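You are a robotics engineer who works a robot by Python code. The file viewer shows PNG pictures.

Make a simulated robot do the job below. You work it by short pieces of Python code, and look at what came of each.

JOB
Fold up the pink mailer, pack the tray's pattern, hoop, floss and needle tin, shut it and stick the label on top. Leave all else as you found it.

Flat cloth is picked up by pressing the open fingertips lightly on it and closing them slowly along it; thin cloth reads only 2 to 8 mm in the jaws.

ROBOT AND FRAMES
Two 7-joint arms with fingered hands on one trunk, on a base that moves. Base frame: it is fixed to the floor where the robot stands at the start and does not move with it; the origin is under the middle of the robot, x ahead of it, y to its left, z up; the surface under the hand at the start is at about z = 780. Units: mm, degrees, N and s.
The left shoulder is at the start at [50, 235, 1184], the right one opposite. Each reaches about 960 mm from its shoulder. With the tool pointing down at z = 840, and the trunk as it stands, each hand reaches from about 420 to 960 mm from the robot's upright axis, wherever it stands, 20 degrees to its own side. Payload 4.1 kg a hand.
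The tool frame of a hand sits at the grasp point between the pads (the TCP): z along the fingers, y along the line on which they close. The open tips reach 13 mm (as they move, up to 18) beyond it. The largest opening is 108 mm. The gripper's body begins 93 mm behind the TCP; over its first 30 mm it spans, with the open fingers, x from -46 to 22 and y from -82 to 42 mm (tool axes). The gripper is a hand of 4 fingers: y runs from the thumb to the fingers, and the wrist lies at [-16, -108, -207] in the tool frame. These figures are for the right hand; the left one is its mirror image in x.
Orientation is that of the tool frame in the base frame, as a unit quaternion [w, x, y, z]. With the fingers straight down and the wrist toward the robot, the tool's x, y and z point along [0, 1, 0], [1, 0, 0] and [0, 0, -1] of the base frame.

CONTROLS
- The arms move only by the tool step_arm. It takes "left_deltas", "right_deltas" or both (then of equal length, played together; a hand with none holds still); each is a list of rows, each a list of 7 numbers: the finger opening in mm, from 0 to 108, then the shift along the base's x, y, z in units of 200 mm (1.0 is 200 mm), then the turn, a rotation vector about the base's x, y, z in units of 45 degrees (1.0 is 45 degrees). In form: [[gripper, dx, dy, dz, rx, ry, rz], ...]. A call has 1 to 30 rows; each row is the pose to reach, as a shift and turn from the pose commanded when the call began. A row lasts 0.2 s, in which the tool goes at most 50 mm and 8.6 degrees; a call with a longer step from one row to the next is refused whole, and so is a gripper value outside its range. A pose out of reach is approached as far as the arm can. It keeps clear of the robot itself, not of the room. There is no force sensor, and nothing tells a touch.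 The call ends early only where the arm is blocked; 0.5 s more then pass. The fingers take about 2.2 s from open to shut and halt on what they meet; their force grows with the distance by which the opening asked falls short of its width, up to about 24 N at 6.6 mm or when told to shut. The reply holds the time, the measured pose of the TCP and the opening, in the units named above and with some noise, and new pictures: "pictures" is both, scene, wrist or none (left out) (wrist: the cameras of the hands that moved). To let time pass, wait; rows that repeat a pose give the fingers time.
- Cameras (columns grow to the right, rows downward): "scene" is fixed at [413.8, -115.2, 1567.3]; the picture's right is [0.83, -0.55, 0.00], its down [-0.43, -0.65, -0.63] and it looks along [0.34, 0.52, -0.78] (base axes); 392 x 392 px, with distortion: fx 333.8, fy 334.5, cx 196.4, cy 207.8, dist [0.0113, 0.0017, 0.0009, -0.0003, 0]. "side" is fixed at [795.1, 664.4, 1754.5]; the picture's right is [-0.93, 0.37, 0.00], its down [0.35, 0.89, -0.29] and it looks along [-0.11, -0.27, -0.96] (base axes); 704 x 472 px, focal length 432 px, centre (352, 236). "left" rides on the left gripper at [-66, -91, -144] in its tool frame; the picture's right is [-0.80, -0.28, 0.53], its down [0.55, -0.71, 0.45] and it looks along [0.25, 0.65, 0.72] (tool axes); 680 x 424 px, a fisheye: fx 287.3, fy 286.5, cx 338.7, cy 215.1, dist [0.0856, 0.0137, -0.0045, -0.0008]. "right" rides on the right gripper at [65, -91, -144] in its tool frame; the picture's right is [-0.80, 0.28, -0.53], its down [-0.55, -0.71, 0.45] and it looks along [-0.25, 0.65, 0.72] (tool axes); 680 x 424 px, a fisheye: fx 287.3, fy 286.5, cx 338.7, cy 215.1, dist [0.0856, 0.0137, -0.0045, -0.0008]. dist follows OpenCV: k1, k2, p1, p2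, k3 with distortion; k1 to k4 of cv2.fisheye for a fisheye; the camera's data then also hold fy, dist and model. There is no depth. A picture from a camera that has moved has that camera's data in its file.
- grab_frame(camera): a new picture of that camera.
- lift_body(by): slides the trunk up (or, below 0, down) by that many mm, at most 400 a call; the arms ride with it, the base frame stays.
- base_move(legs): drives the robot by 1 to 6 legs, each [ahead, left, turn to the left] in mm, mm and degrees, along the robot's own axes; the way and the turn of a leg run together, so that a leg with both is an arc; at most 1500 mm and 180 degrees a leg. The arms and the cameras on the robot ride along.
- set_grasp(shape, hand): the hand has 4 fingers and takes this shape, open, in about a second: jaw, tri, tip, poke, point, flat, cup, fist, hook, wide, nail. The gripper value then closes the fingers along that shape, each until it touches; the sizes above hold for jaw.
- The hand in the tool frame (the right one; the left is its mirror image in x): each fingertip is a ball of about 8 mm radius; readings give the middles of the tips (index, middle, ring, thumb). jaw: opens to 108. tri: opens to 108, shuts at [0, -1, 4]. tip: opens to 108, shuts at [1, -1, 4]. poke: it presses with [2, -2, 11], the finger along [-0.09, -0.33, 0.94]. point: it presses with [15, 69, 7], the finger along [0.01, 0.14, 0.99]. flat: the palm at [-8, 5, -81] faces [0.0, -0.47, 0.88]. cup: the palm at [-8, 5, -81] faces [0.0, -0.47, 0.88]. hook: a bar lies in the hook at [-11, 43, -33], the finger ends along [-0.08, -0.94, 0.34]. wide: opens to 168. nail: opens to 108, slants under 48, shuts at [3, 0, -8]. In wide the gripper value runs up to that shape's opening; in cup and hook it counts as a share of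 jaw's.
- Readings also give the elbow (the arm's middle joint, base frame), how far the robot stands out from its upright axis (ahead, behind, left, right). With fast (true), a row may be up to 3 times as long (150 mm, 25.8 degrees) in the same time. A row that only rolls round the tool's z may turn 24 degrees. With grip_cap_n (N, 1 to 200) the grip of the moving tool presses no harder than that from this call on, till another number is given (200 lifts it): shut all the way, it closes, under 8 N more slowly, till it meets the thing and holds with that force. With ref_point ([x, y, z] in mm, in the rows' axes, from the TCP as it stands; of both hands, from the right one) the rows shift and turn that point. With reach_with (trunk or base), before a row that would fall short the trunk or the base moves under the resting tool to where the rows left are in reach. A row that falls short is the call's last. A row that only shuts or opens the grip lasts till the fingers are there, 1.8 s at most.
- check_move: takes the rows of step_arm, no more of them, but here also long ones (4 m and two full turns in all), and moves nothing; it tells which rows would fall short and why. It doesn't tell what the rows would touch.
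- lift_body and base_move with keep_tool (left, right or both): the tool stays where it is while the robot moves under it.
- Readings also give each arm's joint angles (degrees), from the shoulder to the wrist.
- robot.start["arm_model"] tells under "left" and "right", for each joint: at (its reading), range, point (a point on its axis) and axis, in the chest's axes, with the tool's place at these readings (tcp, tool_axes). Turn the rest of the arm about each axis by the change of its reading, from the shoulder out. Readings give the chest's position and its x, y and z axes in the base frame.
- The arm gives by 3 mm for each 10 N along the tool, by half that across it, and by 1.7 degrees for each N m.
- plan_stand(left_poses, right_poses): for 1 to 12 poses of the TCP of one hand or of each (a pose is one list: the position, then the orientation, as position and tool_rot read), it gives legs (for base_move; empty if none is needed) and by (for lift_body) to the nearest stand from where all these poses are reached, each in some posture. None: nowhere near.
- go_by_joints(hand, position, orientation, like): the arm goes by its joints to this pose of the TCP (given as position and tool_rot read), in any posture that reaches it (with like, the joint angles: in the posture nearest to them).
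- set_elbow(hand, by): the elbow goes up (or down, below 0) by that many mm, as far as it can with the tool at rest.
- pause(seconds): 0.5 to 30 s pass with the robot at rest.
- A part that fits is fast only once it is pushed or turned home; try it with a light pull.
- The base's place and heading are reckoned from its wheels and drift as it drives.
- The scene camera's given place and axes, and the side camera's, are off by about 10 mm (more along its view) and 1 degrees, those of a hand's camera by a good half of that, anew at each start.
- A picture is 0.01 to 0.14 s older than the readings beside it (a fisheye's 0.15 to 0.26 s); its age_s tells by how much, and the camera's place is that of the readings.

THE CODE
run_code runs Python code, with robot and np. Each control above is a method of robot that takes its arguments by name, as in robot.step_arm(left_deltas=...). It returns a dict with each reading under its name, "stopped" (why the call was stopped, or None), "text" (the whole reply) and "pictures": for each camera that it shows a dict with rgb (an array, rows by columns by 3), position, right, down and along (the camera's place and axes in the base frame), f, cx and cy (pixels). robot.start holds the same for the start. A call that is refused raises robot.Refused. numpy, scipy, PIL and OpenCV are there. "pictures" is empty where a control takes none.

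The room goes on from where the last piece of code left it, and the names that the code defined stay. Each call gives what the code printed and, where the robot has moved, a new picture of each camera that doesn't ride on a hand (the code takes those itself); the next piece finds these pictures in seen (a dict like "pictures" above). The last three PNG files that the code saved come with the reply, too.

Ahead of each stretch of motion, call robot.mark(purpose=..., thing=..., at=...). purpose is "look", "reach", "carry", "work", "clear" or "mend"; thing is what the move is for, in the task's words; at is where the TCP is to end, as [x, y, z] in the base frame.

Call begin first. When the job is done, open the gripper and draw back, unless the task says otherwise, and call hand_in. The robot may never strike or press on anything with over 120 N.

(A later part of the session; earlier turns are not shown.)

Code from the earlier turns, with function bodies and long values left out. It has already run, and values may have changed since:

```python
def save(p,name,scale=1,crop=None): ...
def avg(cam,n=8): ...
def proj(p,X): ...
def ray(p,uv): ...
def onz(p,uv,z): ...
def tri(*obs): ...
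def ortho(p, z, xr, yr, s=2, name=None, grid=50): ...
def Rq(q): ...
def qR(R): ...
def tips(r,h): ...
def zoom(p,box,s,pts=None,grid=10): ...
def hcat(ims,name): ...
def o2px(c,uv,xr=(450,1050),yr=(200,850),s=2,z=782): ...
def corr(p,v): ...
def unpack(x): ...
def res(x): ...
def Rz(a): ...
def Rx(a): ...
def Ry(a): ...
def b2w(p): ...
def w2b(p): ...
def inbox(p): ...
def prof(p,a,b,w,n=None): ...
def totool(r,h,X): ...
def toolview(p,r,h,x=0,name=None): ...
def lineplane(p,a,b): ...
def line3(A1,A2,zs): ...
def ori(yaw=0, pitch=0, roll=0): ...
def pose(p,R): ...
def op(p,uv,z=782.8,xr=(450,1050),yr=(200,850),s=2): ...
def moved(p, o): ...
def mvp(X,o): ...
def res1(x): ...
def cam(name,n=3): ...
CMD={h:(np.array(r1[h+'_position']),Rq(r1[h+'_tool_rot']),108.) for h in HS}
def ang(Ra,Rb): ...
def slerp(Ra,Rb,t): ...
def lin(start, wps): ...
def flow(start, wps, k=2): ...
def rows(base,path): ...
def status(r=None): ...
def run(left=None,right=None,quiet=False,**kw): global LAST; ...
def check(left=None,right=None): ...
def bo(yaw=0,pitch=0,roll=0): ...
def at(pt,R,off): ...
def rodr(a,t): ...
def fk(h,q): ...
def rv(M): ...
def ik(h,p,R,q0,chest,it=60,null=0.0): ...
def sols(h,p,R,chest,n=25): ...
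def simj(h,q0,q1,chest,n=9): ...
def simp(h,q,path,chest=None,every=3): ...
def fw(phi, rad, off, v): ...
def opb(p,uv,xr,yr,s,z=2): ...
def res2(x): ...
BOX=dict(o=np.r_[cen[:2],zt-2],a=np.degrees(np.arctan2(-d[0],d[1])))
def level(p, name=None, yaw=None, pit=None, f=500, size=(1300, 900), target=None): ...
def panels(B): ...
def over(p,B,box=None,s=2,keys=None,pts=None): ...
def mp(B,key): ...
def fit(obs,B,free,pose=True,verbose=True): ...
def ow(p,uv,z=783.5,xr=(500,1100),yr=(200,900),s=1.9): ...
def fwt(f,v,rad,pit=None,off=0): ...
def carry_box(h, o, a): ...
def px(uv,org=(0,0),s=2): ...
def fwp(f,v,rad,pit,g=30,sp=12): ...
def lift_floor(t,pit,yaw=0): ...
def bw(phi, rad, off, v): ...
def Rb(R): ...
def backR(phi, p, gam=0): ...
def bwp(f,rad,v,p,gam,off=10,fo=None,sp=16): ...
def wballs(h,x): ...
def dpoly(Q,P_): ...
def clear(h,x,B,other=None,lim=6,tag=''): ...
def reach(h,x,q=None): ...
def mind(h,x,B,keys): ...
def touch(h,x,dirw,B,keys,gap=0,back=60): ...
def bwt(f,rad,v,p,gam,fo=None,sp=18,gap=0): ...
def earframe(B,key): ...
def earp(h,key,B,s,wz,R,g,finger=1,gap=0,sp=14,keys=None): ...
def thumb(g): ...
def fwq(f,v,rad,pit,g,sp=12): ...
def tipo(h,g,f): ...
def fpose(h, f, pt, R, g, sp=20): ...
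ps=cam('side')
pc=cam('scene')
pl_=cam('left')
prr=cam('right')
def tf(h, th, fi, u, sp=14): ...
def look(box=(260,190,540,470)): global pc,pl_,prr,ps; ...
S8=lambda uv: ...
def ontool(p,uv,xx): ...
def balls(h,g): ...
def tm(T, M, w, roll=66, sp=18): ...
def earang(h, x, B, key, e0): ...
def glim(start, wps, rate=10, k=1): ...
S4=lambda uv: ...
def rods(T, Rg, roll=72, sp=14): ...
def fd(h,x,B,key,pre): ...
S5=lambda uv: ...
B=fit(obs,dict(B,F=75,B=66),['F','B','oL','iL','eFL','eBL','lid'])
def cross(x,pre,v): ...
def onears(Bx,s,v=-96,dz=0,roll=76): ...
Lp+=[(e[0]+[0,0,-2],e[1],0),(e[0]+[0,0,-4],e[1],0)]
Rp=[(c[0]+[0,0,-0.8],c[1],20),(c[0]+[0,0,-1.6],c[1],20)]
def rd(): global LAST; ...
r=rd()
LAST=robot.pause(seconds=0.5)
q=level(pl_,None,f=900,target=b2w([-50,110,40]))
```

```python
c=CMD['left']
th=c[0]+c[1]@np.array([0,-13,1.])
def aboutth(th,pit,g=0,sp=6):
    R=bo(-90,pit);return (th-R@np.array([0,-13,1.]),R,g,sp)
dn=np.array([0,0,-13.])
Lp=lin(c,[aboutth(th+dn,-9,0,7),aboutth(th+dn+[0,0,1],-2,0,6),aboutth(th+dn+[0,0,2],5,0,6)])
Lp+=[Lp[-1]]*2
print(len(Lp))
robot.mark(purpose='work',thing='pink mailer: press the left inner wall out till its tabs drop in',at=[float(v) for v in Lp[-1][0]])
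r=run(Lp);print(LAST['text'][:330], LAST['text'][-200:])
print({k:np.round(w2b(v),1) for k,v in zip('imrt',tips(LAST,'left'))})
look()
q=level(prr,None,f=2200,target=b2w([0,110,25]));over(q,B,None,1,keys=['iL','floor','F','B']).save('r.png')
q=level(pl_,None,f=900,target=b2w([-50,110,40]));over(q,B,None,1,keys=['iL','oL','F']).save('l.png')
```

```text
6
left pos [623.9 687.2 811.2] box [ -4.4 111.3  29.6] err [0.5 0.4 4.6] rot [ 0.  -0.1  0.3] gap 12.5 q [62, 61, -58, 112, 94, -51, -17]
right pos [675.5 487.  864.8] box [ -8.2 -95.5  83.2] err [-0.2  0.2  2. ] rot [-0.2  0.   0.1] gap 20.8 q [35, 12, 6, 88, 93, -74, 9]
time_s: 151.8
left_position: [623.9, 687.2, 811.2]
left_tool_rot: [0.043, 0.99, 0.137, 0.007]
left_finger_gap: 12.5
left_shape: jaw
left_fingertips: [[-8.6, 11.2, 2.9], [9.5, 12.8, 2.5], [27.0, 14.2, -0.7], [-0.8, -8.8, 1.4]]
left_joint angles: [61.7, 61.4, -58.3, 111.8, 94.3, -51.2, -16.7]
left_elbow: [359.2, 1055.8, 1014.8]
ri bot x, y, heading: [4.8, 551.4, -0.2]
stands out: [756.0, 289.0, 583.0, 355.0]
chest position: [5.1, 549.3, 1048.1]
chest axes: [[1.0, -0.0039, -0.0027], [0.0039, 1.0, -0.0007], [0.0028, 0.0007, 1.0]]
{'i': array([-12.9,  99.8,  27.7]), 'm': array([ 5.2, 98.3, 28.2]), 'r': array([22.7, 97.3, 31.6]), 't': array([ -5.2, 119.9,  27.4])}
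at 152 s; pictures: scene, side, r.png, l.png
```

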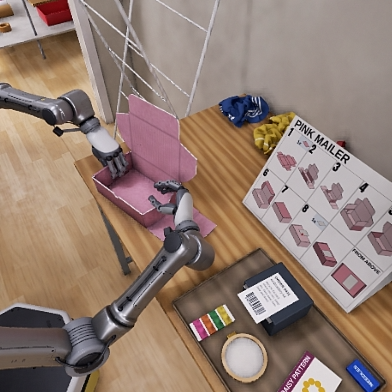

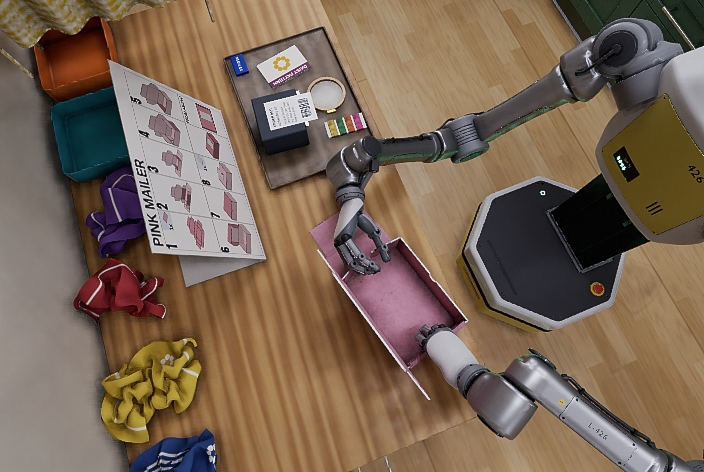

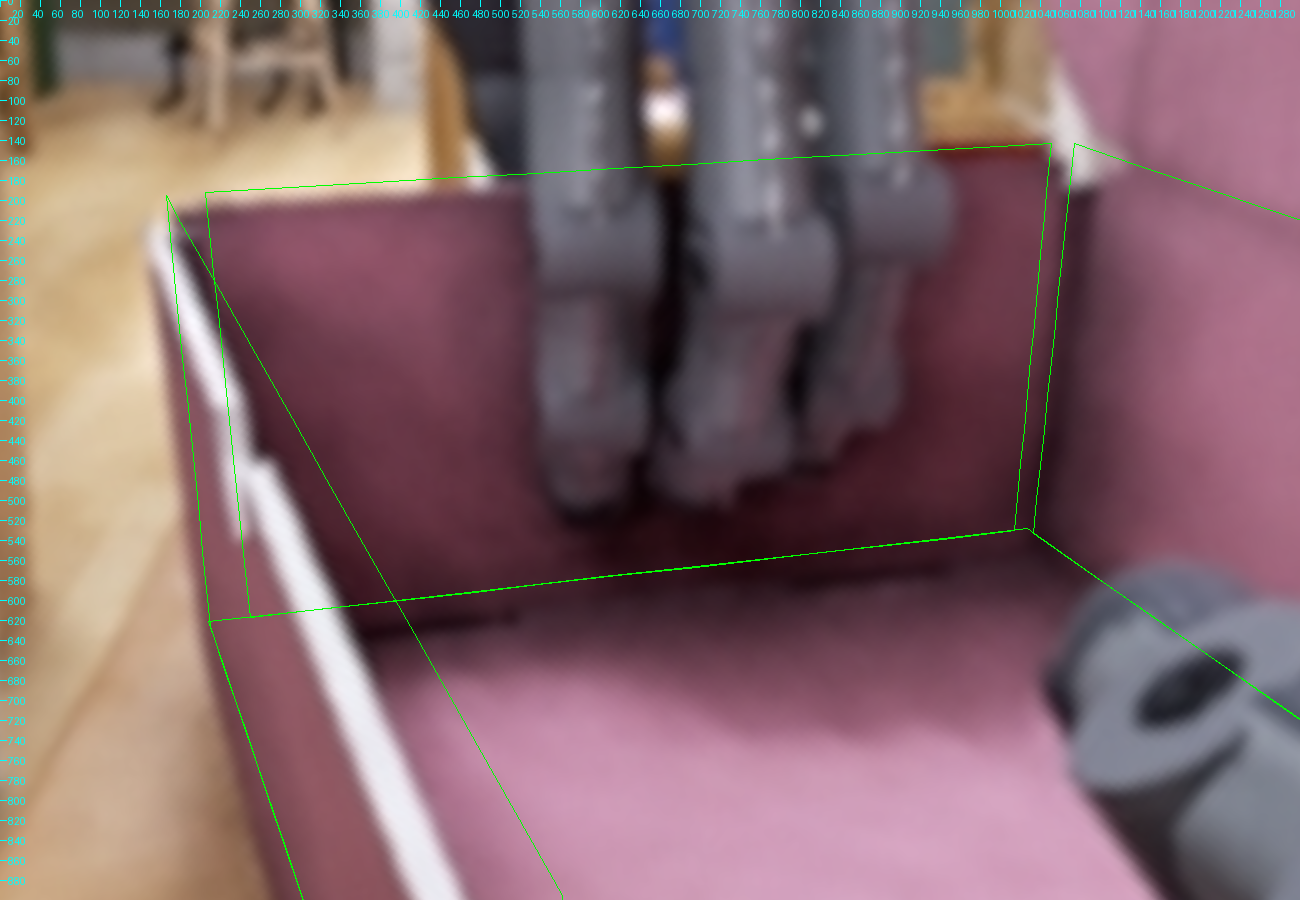

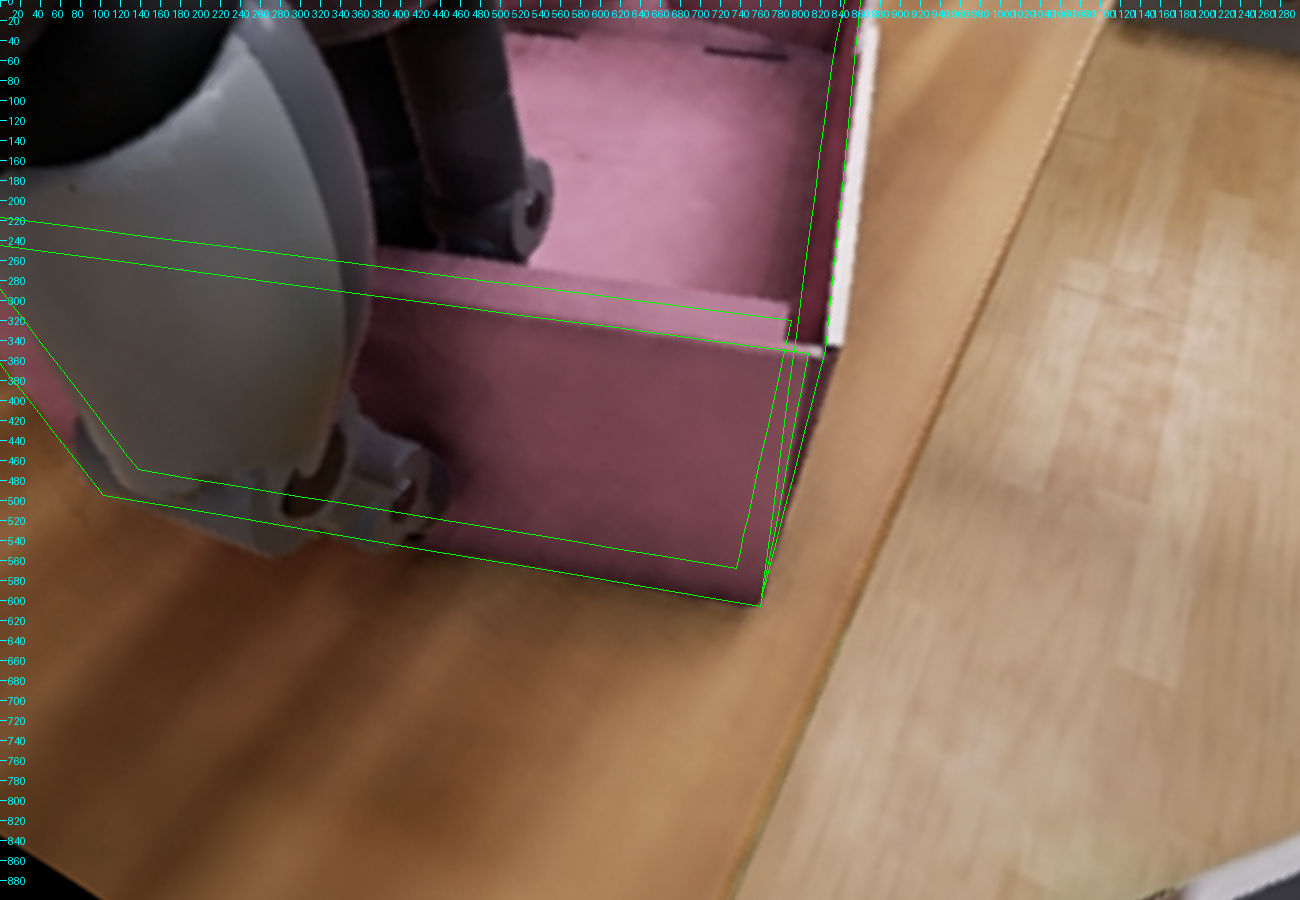

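```python
print([l for l in LAST['text'].split('\n') if not l.startswith(('left_','right_','chest'))])
BOX['o']=b2w([0,-2,0]);B.update(F=86,B=86,eFR=86,eBR=84,lid=0)
B0=dict(o=BOX['o'].copy(),a=BOX['a'])
a2=-16.5;o2=np.array([655.,578.,781.6])
cL=CMD['left'];cL=(cL[0]+[0,0,4.0],cL[1],0)
def turn(t):
    a=B0['a']+(a2-B0['a'])*t;o=B0['o']+(o2-B0['o'])*t;dR=Rz(a-B0['a']);return (o+dR@(cL[0]-B0['o']),dR@cL[1],0),o,a
ts=[0,0,0,0]+list((1-np.cos(np.linspace(0,np.pi,11)[1:]))/2)
Lp=[turn(t)[0] for t in ts];Lp[0]=CMD['left'];Lp[1]=CMD['left']
c=CMD['right']
w1=(b2w([-8,-104,104]),c[1],45,12);w2_=(b2w([-20,-175,120]),bo(25,15,58),75,36)
BOX.update(o=o2,a=a2)
pre=fpose('right','r',[-62,-296,8],bo(90,55),108,36)
mid=fpose('right','r',[-70,-290,70],bo(80,50,12),108,36)
Rp=glim(c,[w1,w2_,mid,pre],13,1)
print(len(Lp),len(Rp))
for i,x in enumerate(Rp):
    _,o,a=turn(ts[min(i,len(ts)-1)]);BOX.update(o=o,a=a)
    clear('right',x,B,Lp[min(i,len(Lp)-1)],lim=8,tag='%d %s wrist %s'%(i,np.round(x[0]),np.round(x[0]+x[1]@[-16,-108,-207])))
BOX.update(B0)
simp('right',LAST['right_joint angles'],Rp,every=4);simp('left',LAST['left_joint angles'],Lp,every=6);check(Lp,Rp)
```

```text
['time_s: 151.8', "left joints allow a turn about the tool's z of: [170.0, -160.0]", 'trunk travel left (down, up): [-558.0, 382.0]', 'robot x, y, heading: [4.8, 551.4, -0.2]', 'stands out: [756.0, 289.0, 583.0, 355.0]']
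14 17
0 [677. 483. 870.] wrist [659. 250. 865.] eFR:t2 -1; eBR:r2 1
1 [678. 480. 878.] wrist [660. 247. 872.] eFR:t2 5; eBR:r2 7
2 [679. 472. 885.] wrist [661. 238. 879.] 
3 [681. 453. 891.] wrist [662. 221. 913.] 
4 [683. 429. 896.] wrist [664. 201. 947.] 
5 [678. 408. 897.] wrist [658. 188. 975.] 
6 [657. 392. 890.] wrist [629. 173. 967.] 
7 [628. 379. 879.] wrist [591. 161. 954.] 
8 [599. 366. 868.] wrist [554. 148. 940.] 
9 [570. 353. 856.] wrist [517. 136. 925.] 
10 [541. 340. 845.] wrist [481. 123. 909.] 
11 [512. 327. 834.] wrist [445. 110. 892.] 
12 [483. 314. 822.] wrist [410.  98. 875.] 
13 [463. 303. 808.] wrist [385.  87. 854.] 
14 [461. 296. 787.] wrist [391.  76. 827.] 
15 [468. 291. 763.] wrist [408.  67. 798.] 
16 [475. 286. 739.] wrist [424.  59. 769.] 
0 [35, 14, 5, 88, 95, -73, 9] e0.000 mg 37 elbow [329.9 238.6 764.7]
4 [39, 28, -2, 91, 94, -74, 19] e0.000 mg 41 elbow [347.9 162.5 813.3]
8 [23, 38, 0, 112, 95, -67, 8] e0.000 mg 32 elbow [252.   85.6 787.6]
12 [-1, 36, 15, 128, 105, -63, -26] e0.000 mg 16 elbow [ 94.1  78.  740.8]
16 [-2, 29, 18, 110, 119, -79, -66] e0.000 mg 34 elbow [ 88.9 112.5 717.5]
0 [61, 60, -58, 110, 94, -52, -18] e0.000 mg 34 elbow [ 359.2 1052.8 1008.2]
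6 [60, 57, -53, 104, 101, -59, -30] e0.000 mg 40 elbow [ 369.3 1039.4  994.9]
12 [66, 43, -48, 77, 112, -83, -63] e0.000 mg 32 elbow [424.3 959.9 987.8]
13 [66, 43, -48, 76, 112, -83, -64] e0.000 mg 32 elbow [426.2 956.7 988.5]
17 rows: every row is in reach
left fingertips at the last pose, as now bent (base frame): [[670.0, 679.0, 808.0], [688.0, 672.0, 808.0], [704.0, 666.0, 813.0], [683.0, 695.0, 809.0]]
right fingertips at the last pose, as now bent (base frame): [[470.0, 301.0, 752.0], [488.0, 296.0, 752.0], [503.0, 288.0, 754.0], [473.0, 277.0, 722.0]]
at 152 s; pictures: scene, side
```

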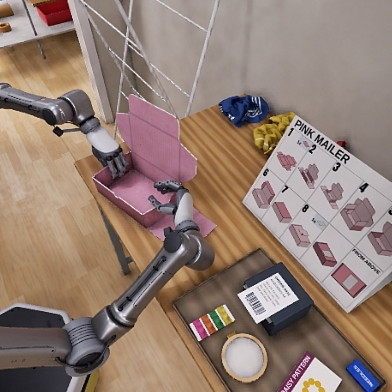

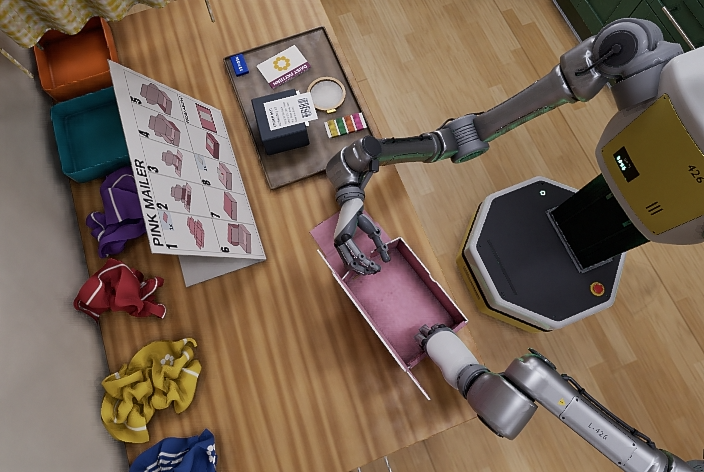

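```python
BOX.update(o=o2,a=a2)
mid=fpose('right','r',[-56,-285,70],bo(78,48,13),108,38)
Rp=glim(c,[w1,w2_,mid,pre],13,1)
robot.mark(purpose='reach',thing='pink mailer: right side wall (box turned so that its corner overhangs)',at=[float(v) for v in Rp[-1][0]])
r=run(Lp,Rp)
look()
print(LAST['left_fingertips'])
over(ps,B,(290,170,530,410),5).save('a.png');over(pl_,B,None,2).save('l.png'); over(prr,B,None,2).save('r.png')
```

```text
left pos [683.6 686.4 810.9] box [ -3.4 112.1  29.3] err [ 1.3 -1.4  0.3] rot [ 0.  -0.  -0.1] gap 12.2 q [69, 45, -53, 77, 116, -80, -65]
right pos [475.6 284.8 740.7] box [ -88.7 -332.1  -40.9] err [ 1.1 -0.9  1.9] rot [ 0.1 -0.1 -0.4] gap 108.6 q [1, 20, 26, 111, 112, -89, -62]
[[-9.0, 12.2, 3.8], [10.0, 12.4, 3.4], [26.9, 11.8, -1.1], [-0.8, -6.5, 0.5]]
at 156 s; pictures: scene, side, a.png, l.png, r.png
```

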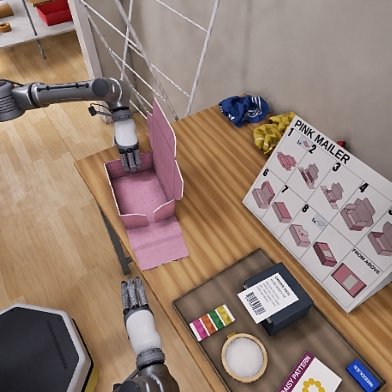

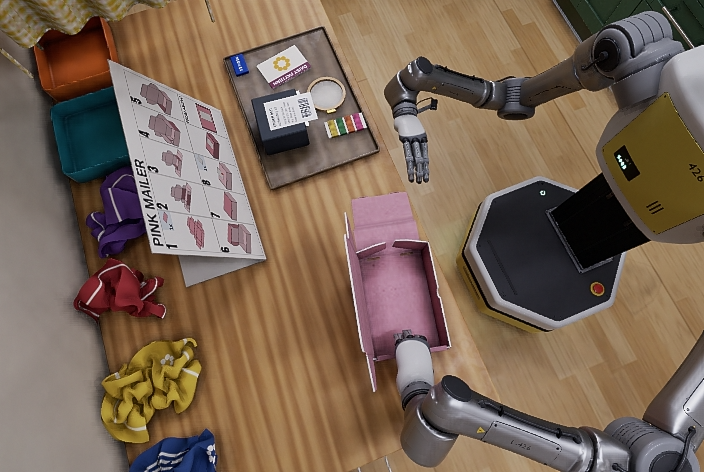

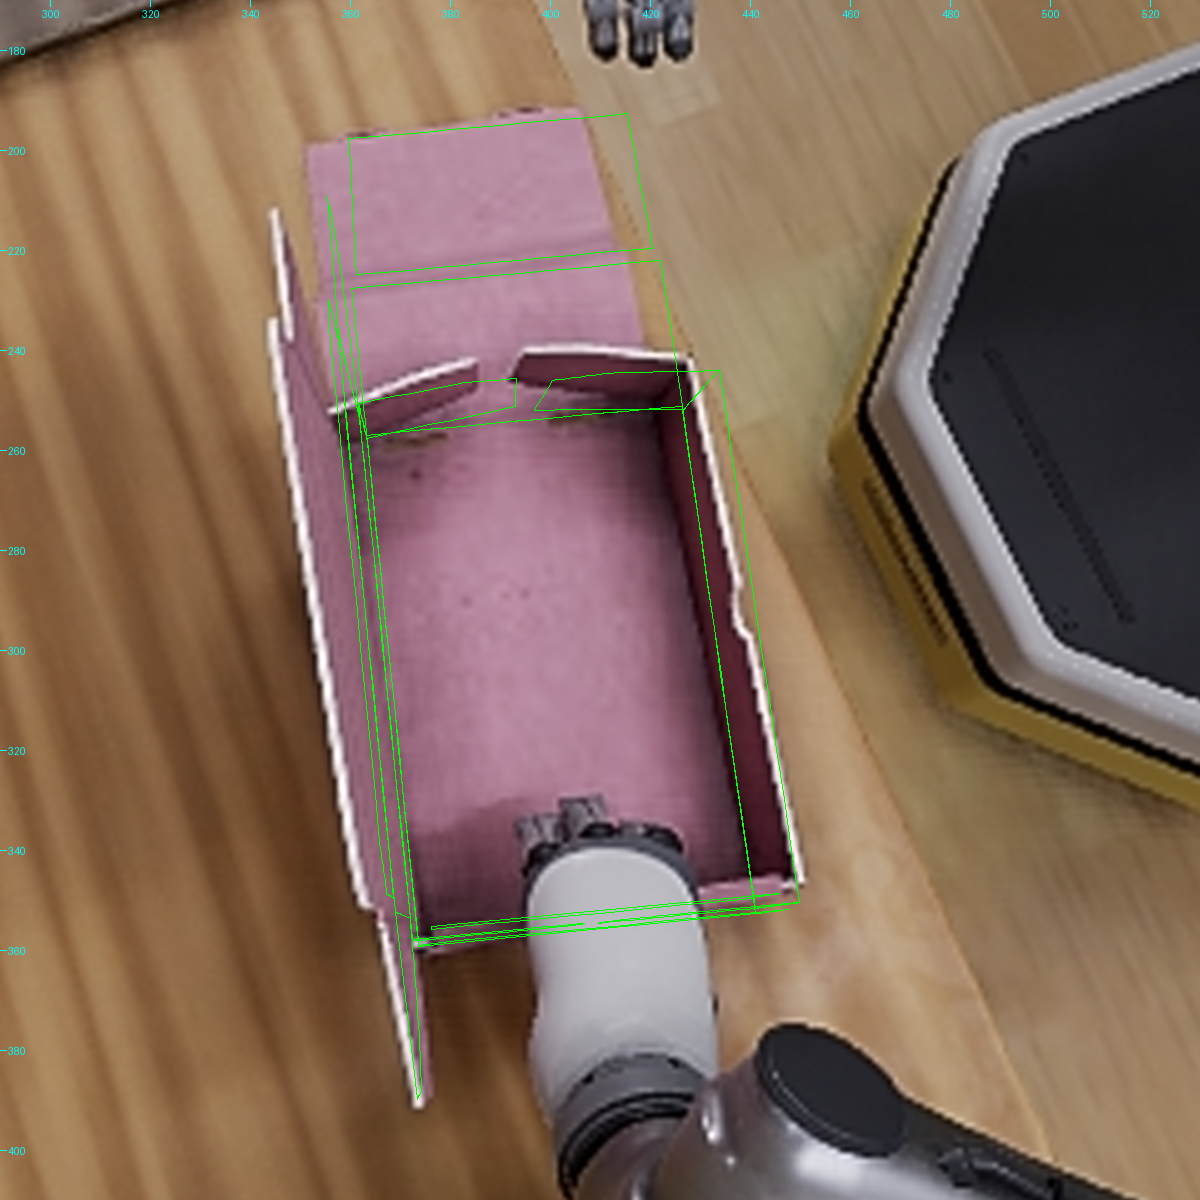

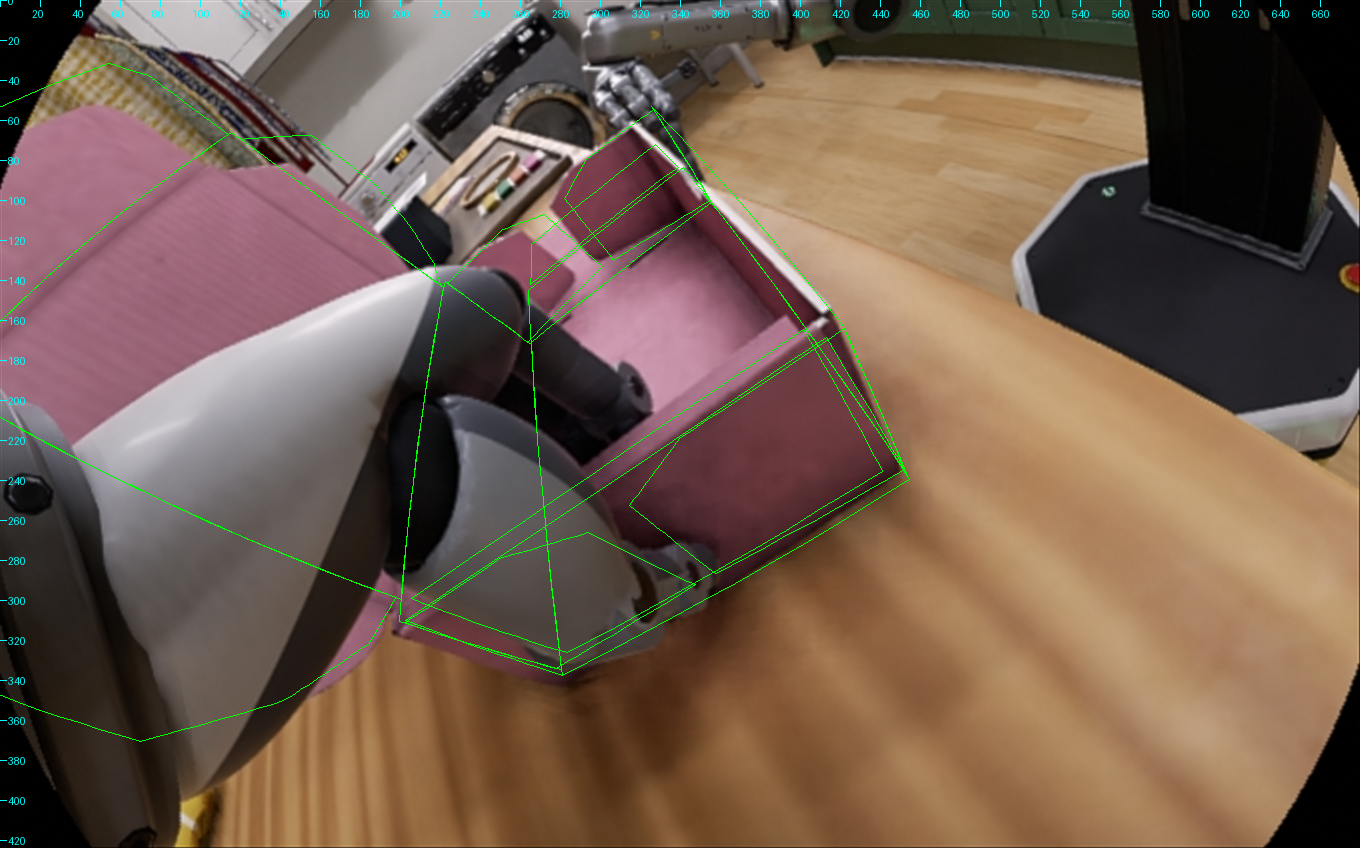

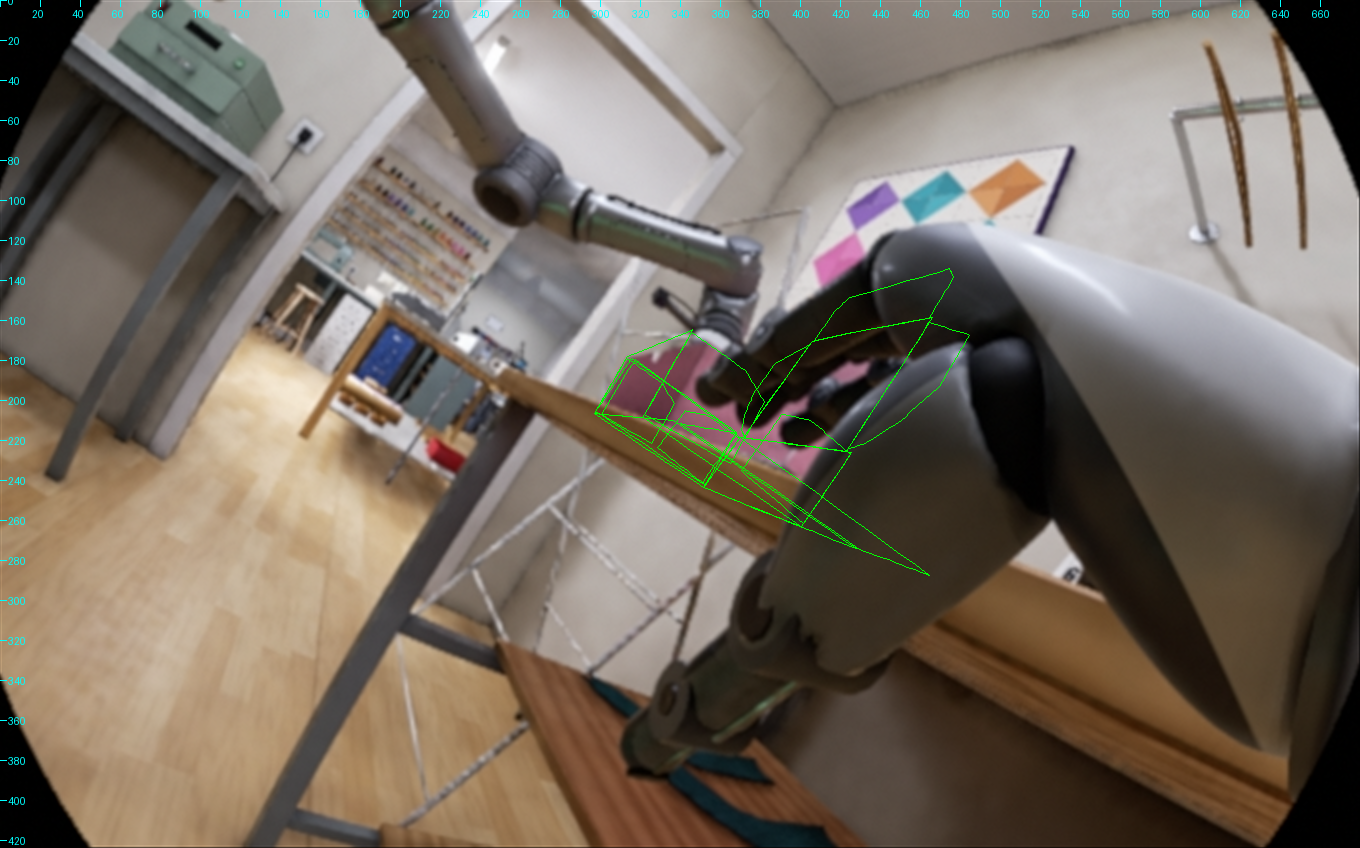

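```python
S5=lambda uv:px(uv,(290,170),5)
obs=[(ps,k,S5(uv)) for k,uv in [(('iR',1),(582,107)),(('iR',2),(307,145)),(('F',1),(690,359)),(('F',2),(803,882)),(('eFR',2),(525,351)),(('eBR',2),(475,359)),(('B',1),(330,412)),(('dR',4),(274,210)),(('dL',4),(419,1107)),('sRB',(415,442)),('sRF',(582,424))]]
obs+=[(pl_,k,px(uv)) for k,uv in [(('oL',0),(902,472)),(('F',2),(829,617-300))]]
B=fit(obs,B,['F','B','eFR','eBR','lid'])
print(b2w([-68,-263,0]))
ortho(ps,781.5,(480,620),(250,450),5,'b.png',20);
```

```text
{'o': array([660.9, 574.5, 781.6]), 'a': np.float64(-13.290277847484136)} {'F': 85.0, 'B': 85.6, 'eFL': 90.0, 'eFR': 75.8, 'eBL': 90.0, 'lid': -1.3, 'oL': 90.0, 'iL': 180.0, 'eBR': 75.7} 
res [-0.   0.6 -0.6  1.3  0.1 -0.1 -1.6  1.8 -0.3 -0.   1.  -0.4 -0.7 -0.1  1.6 -0.1 -1.3  0.8  0.1  0.5 -0.1 -2.6 -0.6 -1.9  1.  -2.4]
[534.2 334.2 781.6]
at 156 s; pictures: b.png
```

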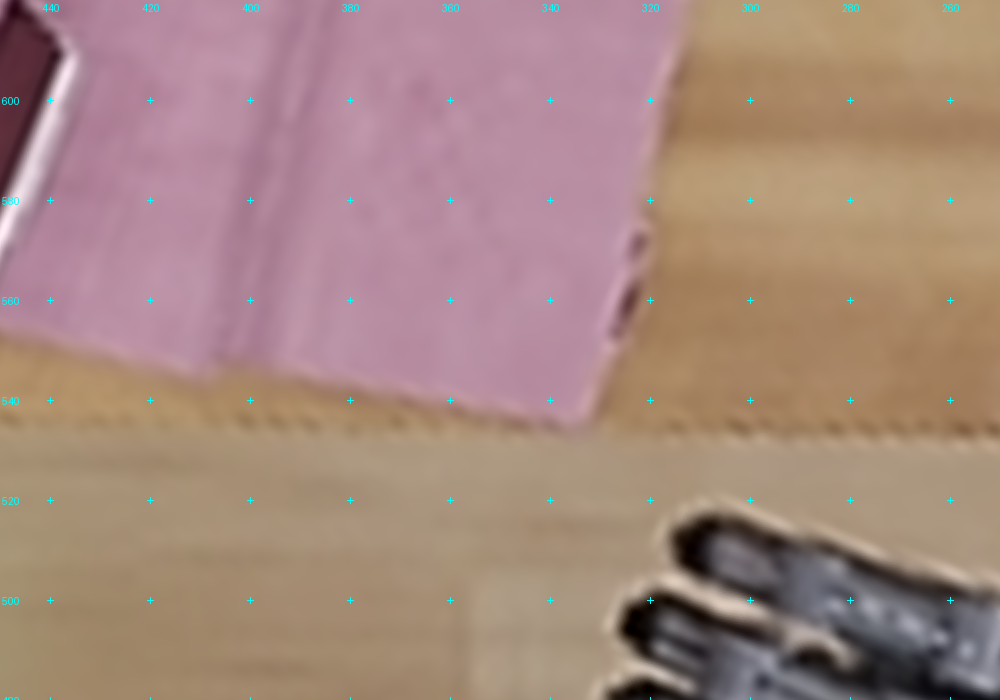

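```python
cL=CMD['left'];Lp=[(cL[0]+[-28*t,0,0],cL[1],0) for t in(0.15,0.45,0.8,1)]
BOX['o']=BOX['o']+[-28,0,0]
poke=fpose('right','r',[19,-106,44],bo(90,14),100,14)
Wp=[fpose('right','r',[-40,-265,66],bo(90,38),104,40),fpose('right','r',[5,-200,58],bo(90,18),100,40),fpose('right','r',[19,-146,45],bo(90,14),100,30),poke]
Rp=flow(CMD['right'],Wp,1);n1=len(Rp)
back=[fpose('right','r',[15,-150,47],bo(90,15),100,24),fpose('right','r',[-5,-205,58],bo(90,20),102,40),fpose('right','r',[-48,-268,56],bo(90,42),108,40),fpose('right','r',[-60,-286,4],bo(90,55),108,34)]
Rp+=flow(Rp[-1],back,1)
for i,x in enumerate(Rp):
    clear('right',x,B,Lp[-1],lim=8,tag='%d %s wrist %s'%(i,np.round(x[0]),np.round(x[0]+x[1]@[-16,-108,-207])))
simp('right',LAST['right_joint angles'],Rp,every=6);check(Lp,Rp)
```

```text
0 [481. 286. 763.] wrist [436.  62. 816.] 
1 [488. 286. 787.] wrist [449.  68. 862.] 
2 [498. 290. 806.] wrist [465.  79. 902.] 
3 [514. 301. 814.] wrist [484. 103. 935.] 
4 [533. 316. 818.] wrist [506. 133. 961.] TABLE:ttip 7
5 [550. 334. 820.] wrist [528. 168. 983.] 
6 [565. 356. 817.] wrist [543. 195. 986.] 
7 [575. 377. 814.] wrist [555. 223. 988.] iR:ttip 6
8 [581. 393. 812.] wrist [561. 238. 987.] eFR:itip -4; eBR:rtip -4; iR:ttip 4; TABLE:ttip 7
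9 [584. 406. 812.] wrist [564. 251. 987.] eFR:i2 -9; eBR:r2 -4; iR:ttip 4; TABLE:ttip 6
10 [587. 419. 812.] wrist [567. 264. 986.] eFR:i1 -1; eBR:r1 6; iR:ttip 4; TABLE:ttip 6
11 [580. 398. 813.] wrist [559. 242. 986.] eFR:itip -8; eBR:rtip -9; iR:ttip 4; TABLE:ttip 7
12 [571. 376. 814.] wrist [550. 219. 986.] iR:ttip 5; TABLE:ttip 8
13 [557. 353. 817.] wrist [534. 188. 981.] TABLE:ttip 8
14 [540. 331. 817.] wrist [516. 160. 974.] TABLE:ttip 6
15 [523. 315. 812.] wrist [494. 125. 946.] 
16 [505. 300. 804.] wrist [473.  96. 913.] 
17 [490. 289. 790.] wrist [455.  73. 872.] 
18 [480. 284. 765.] wrist [443.  60. 822.] 
19 [473. 282. 735.] wrist [436.  53. 765.] 
0 [2, 27, 21, 114, 111, -85, -57] e0.000 mg 30 elbow [113.1 125.6 715.1]
6 [29, 50, -15, 119, 92, -73, -27] e0.000 mg 25 elbow [268.   35.7 855.2]
12 [34, 54, -24, 119, 92, -65, -25] e0.000 mg 25 elbow [283.7  24.5 888.4]
18 [0, 43, 9, 112, 123, -71, -65] e0.000 mg 32 elbow [103.8  40.9 775.8]
19 [-2, 36, 12, 106, 126, -77, -72] e0.000 mg 38 elbow [ 93.7  75.  745.8]
20 rows: every row is in reach
left fingertips at the last pose, as now bent (base frame): [[642.0, 678.0, 808.0], [660.0, 673.0, 808.0], [676.0, 668.0, 812.0], [655.0, 694.0, 809.0]]
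right fingertips at the last pose, as now bent (base frame): [[473.0, 321.0, 781.0], [491.0, 318.0, 783.0], [508.0, 310.0, 786.0], [473.0, 247.0, 683.0]]
at 156 s; pictures: scene, side
```

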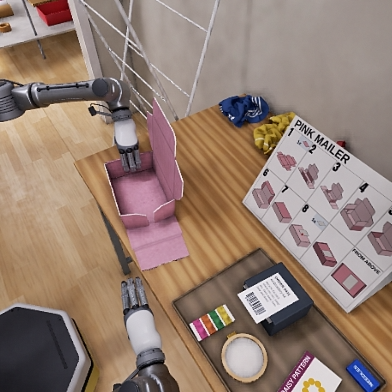

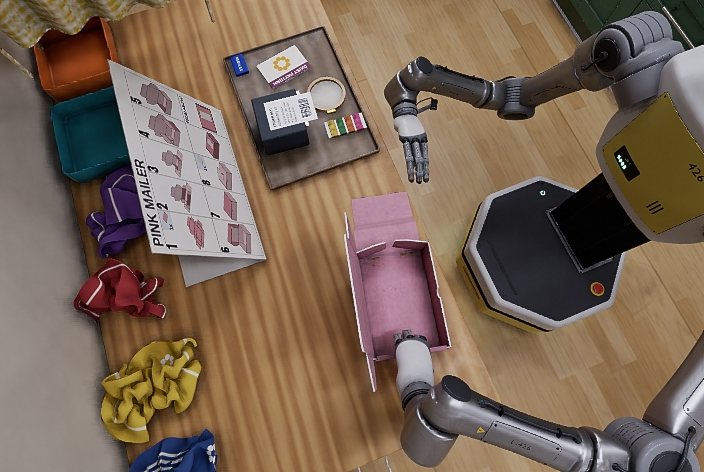

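```python
Rp=[(x[0]+[0,0,4 if 2<i<17 else 2 if i in(2,17) else 0],)+tuple(x[1:]) for i,x in enumerate(Rp)]
e=Lp[-1];Lp2=Lp+[e]*10+[(e[0]+[0,0,-1.5],e[1],0),(e[0]+[0,0,-2.5],e[1],0)]+[(b2w(w2b(e[0])+[0,-t*5,-2.5]),e[1],8+t*22) for t in(.33,.66,1,1)]
robot.mark(purpose='work',thing='pink mailer: push the right ears upright',at=[float(v) for v in poke[0]])
r=run(Lp2,Rp)
look();B.update(eFR=89,eBR=86)
print(LAST['left_fingertips'])
over(ps,B,(290,170,530,410),5).save('a.png');over(pl_,B,None,2).save('l.png'); zoom(pc,(85,120,205,270),7).save('b.png')
```

```text
left pos [652.6 681.7 807.5] box [ -5.4 108.8  25.9] err [-0.6 -1.2 -0.6] rot [0.  0.1 0. ] gap 29.7 q [66, 48, -53, 86, 115, -77, -60]
right pos [473.8 283.3 733.9] box [ -87.9 -320.   -47.7] err [ 0.5  1.5 -0.9] rot [ 0.1  0.3 -0.2] gap 108.1 q [2, 22, 24, 108, 114, -91, -63]
[[-7.7, 22.8, 4.9], [10.3, 21.8, 4.1], [26.8, 23.0, 0.6], [1.0, -23.9, 2.5]]
at 161 s; pictures: scene, side, a.png, l.png, b.png
```

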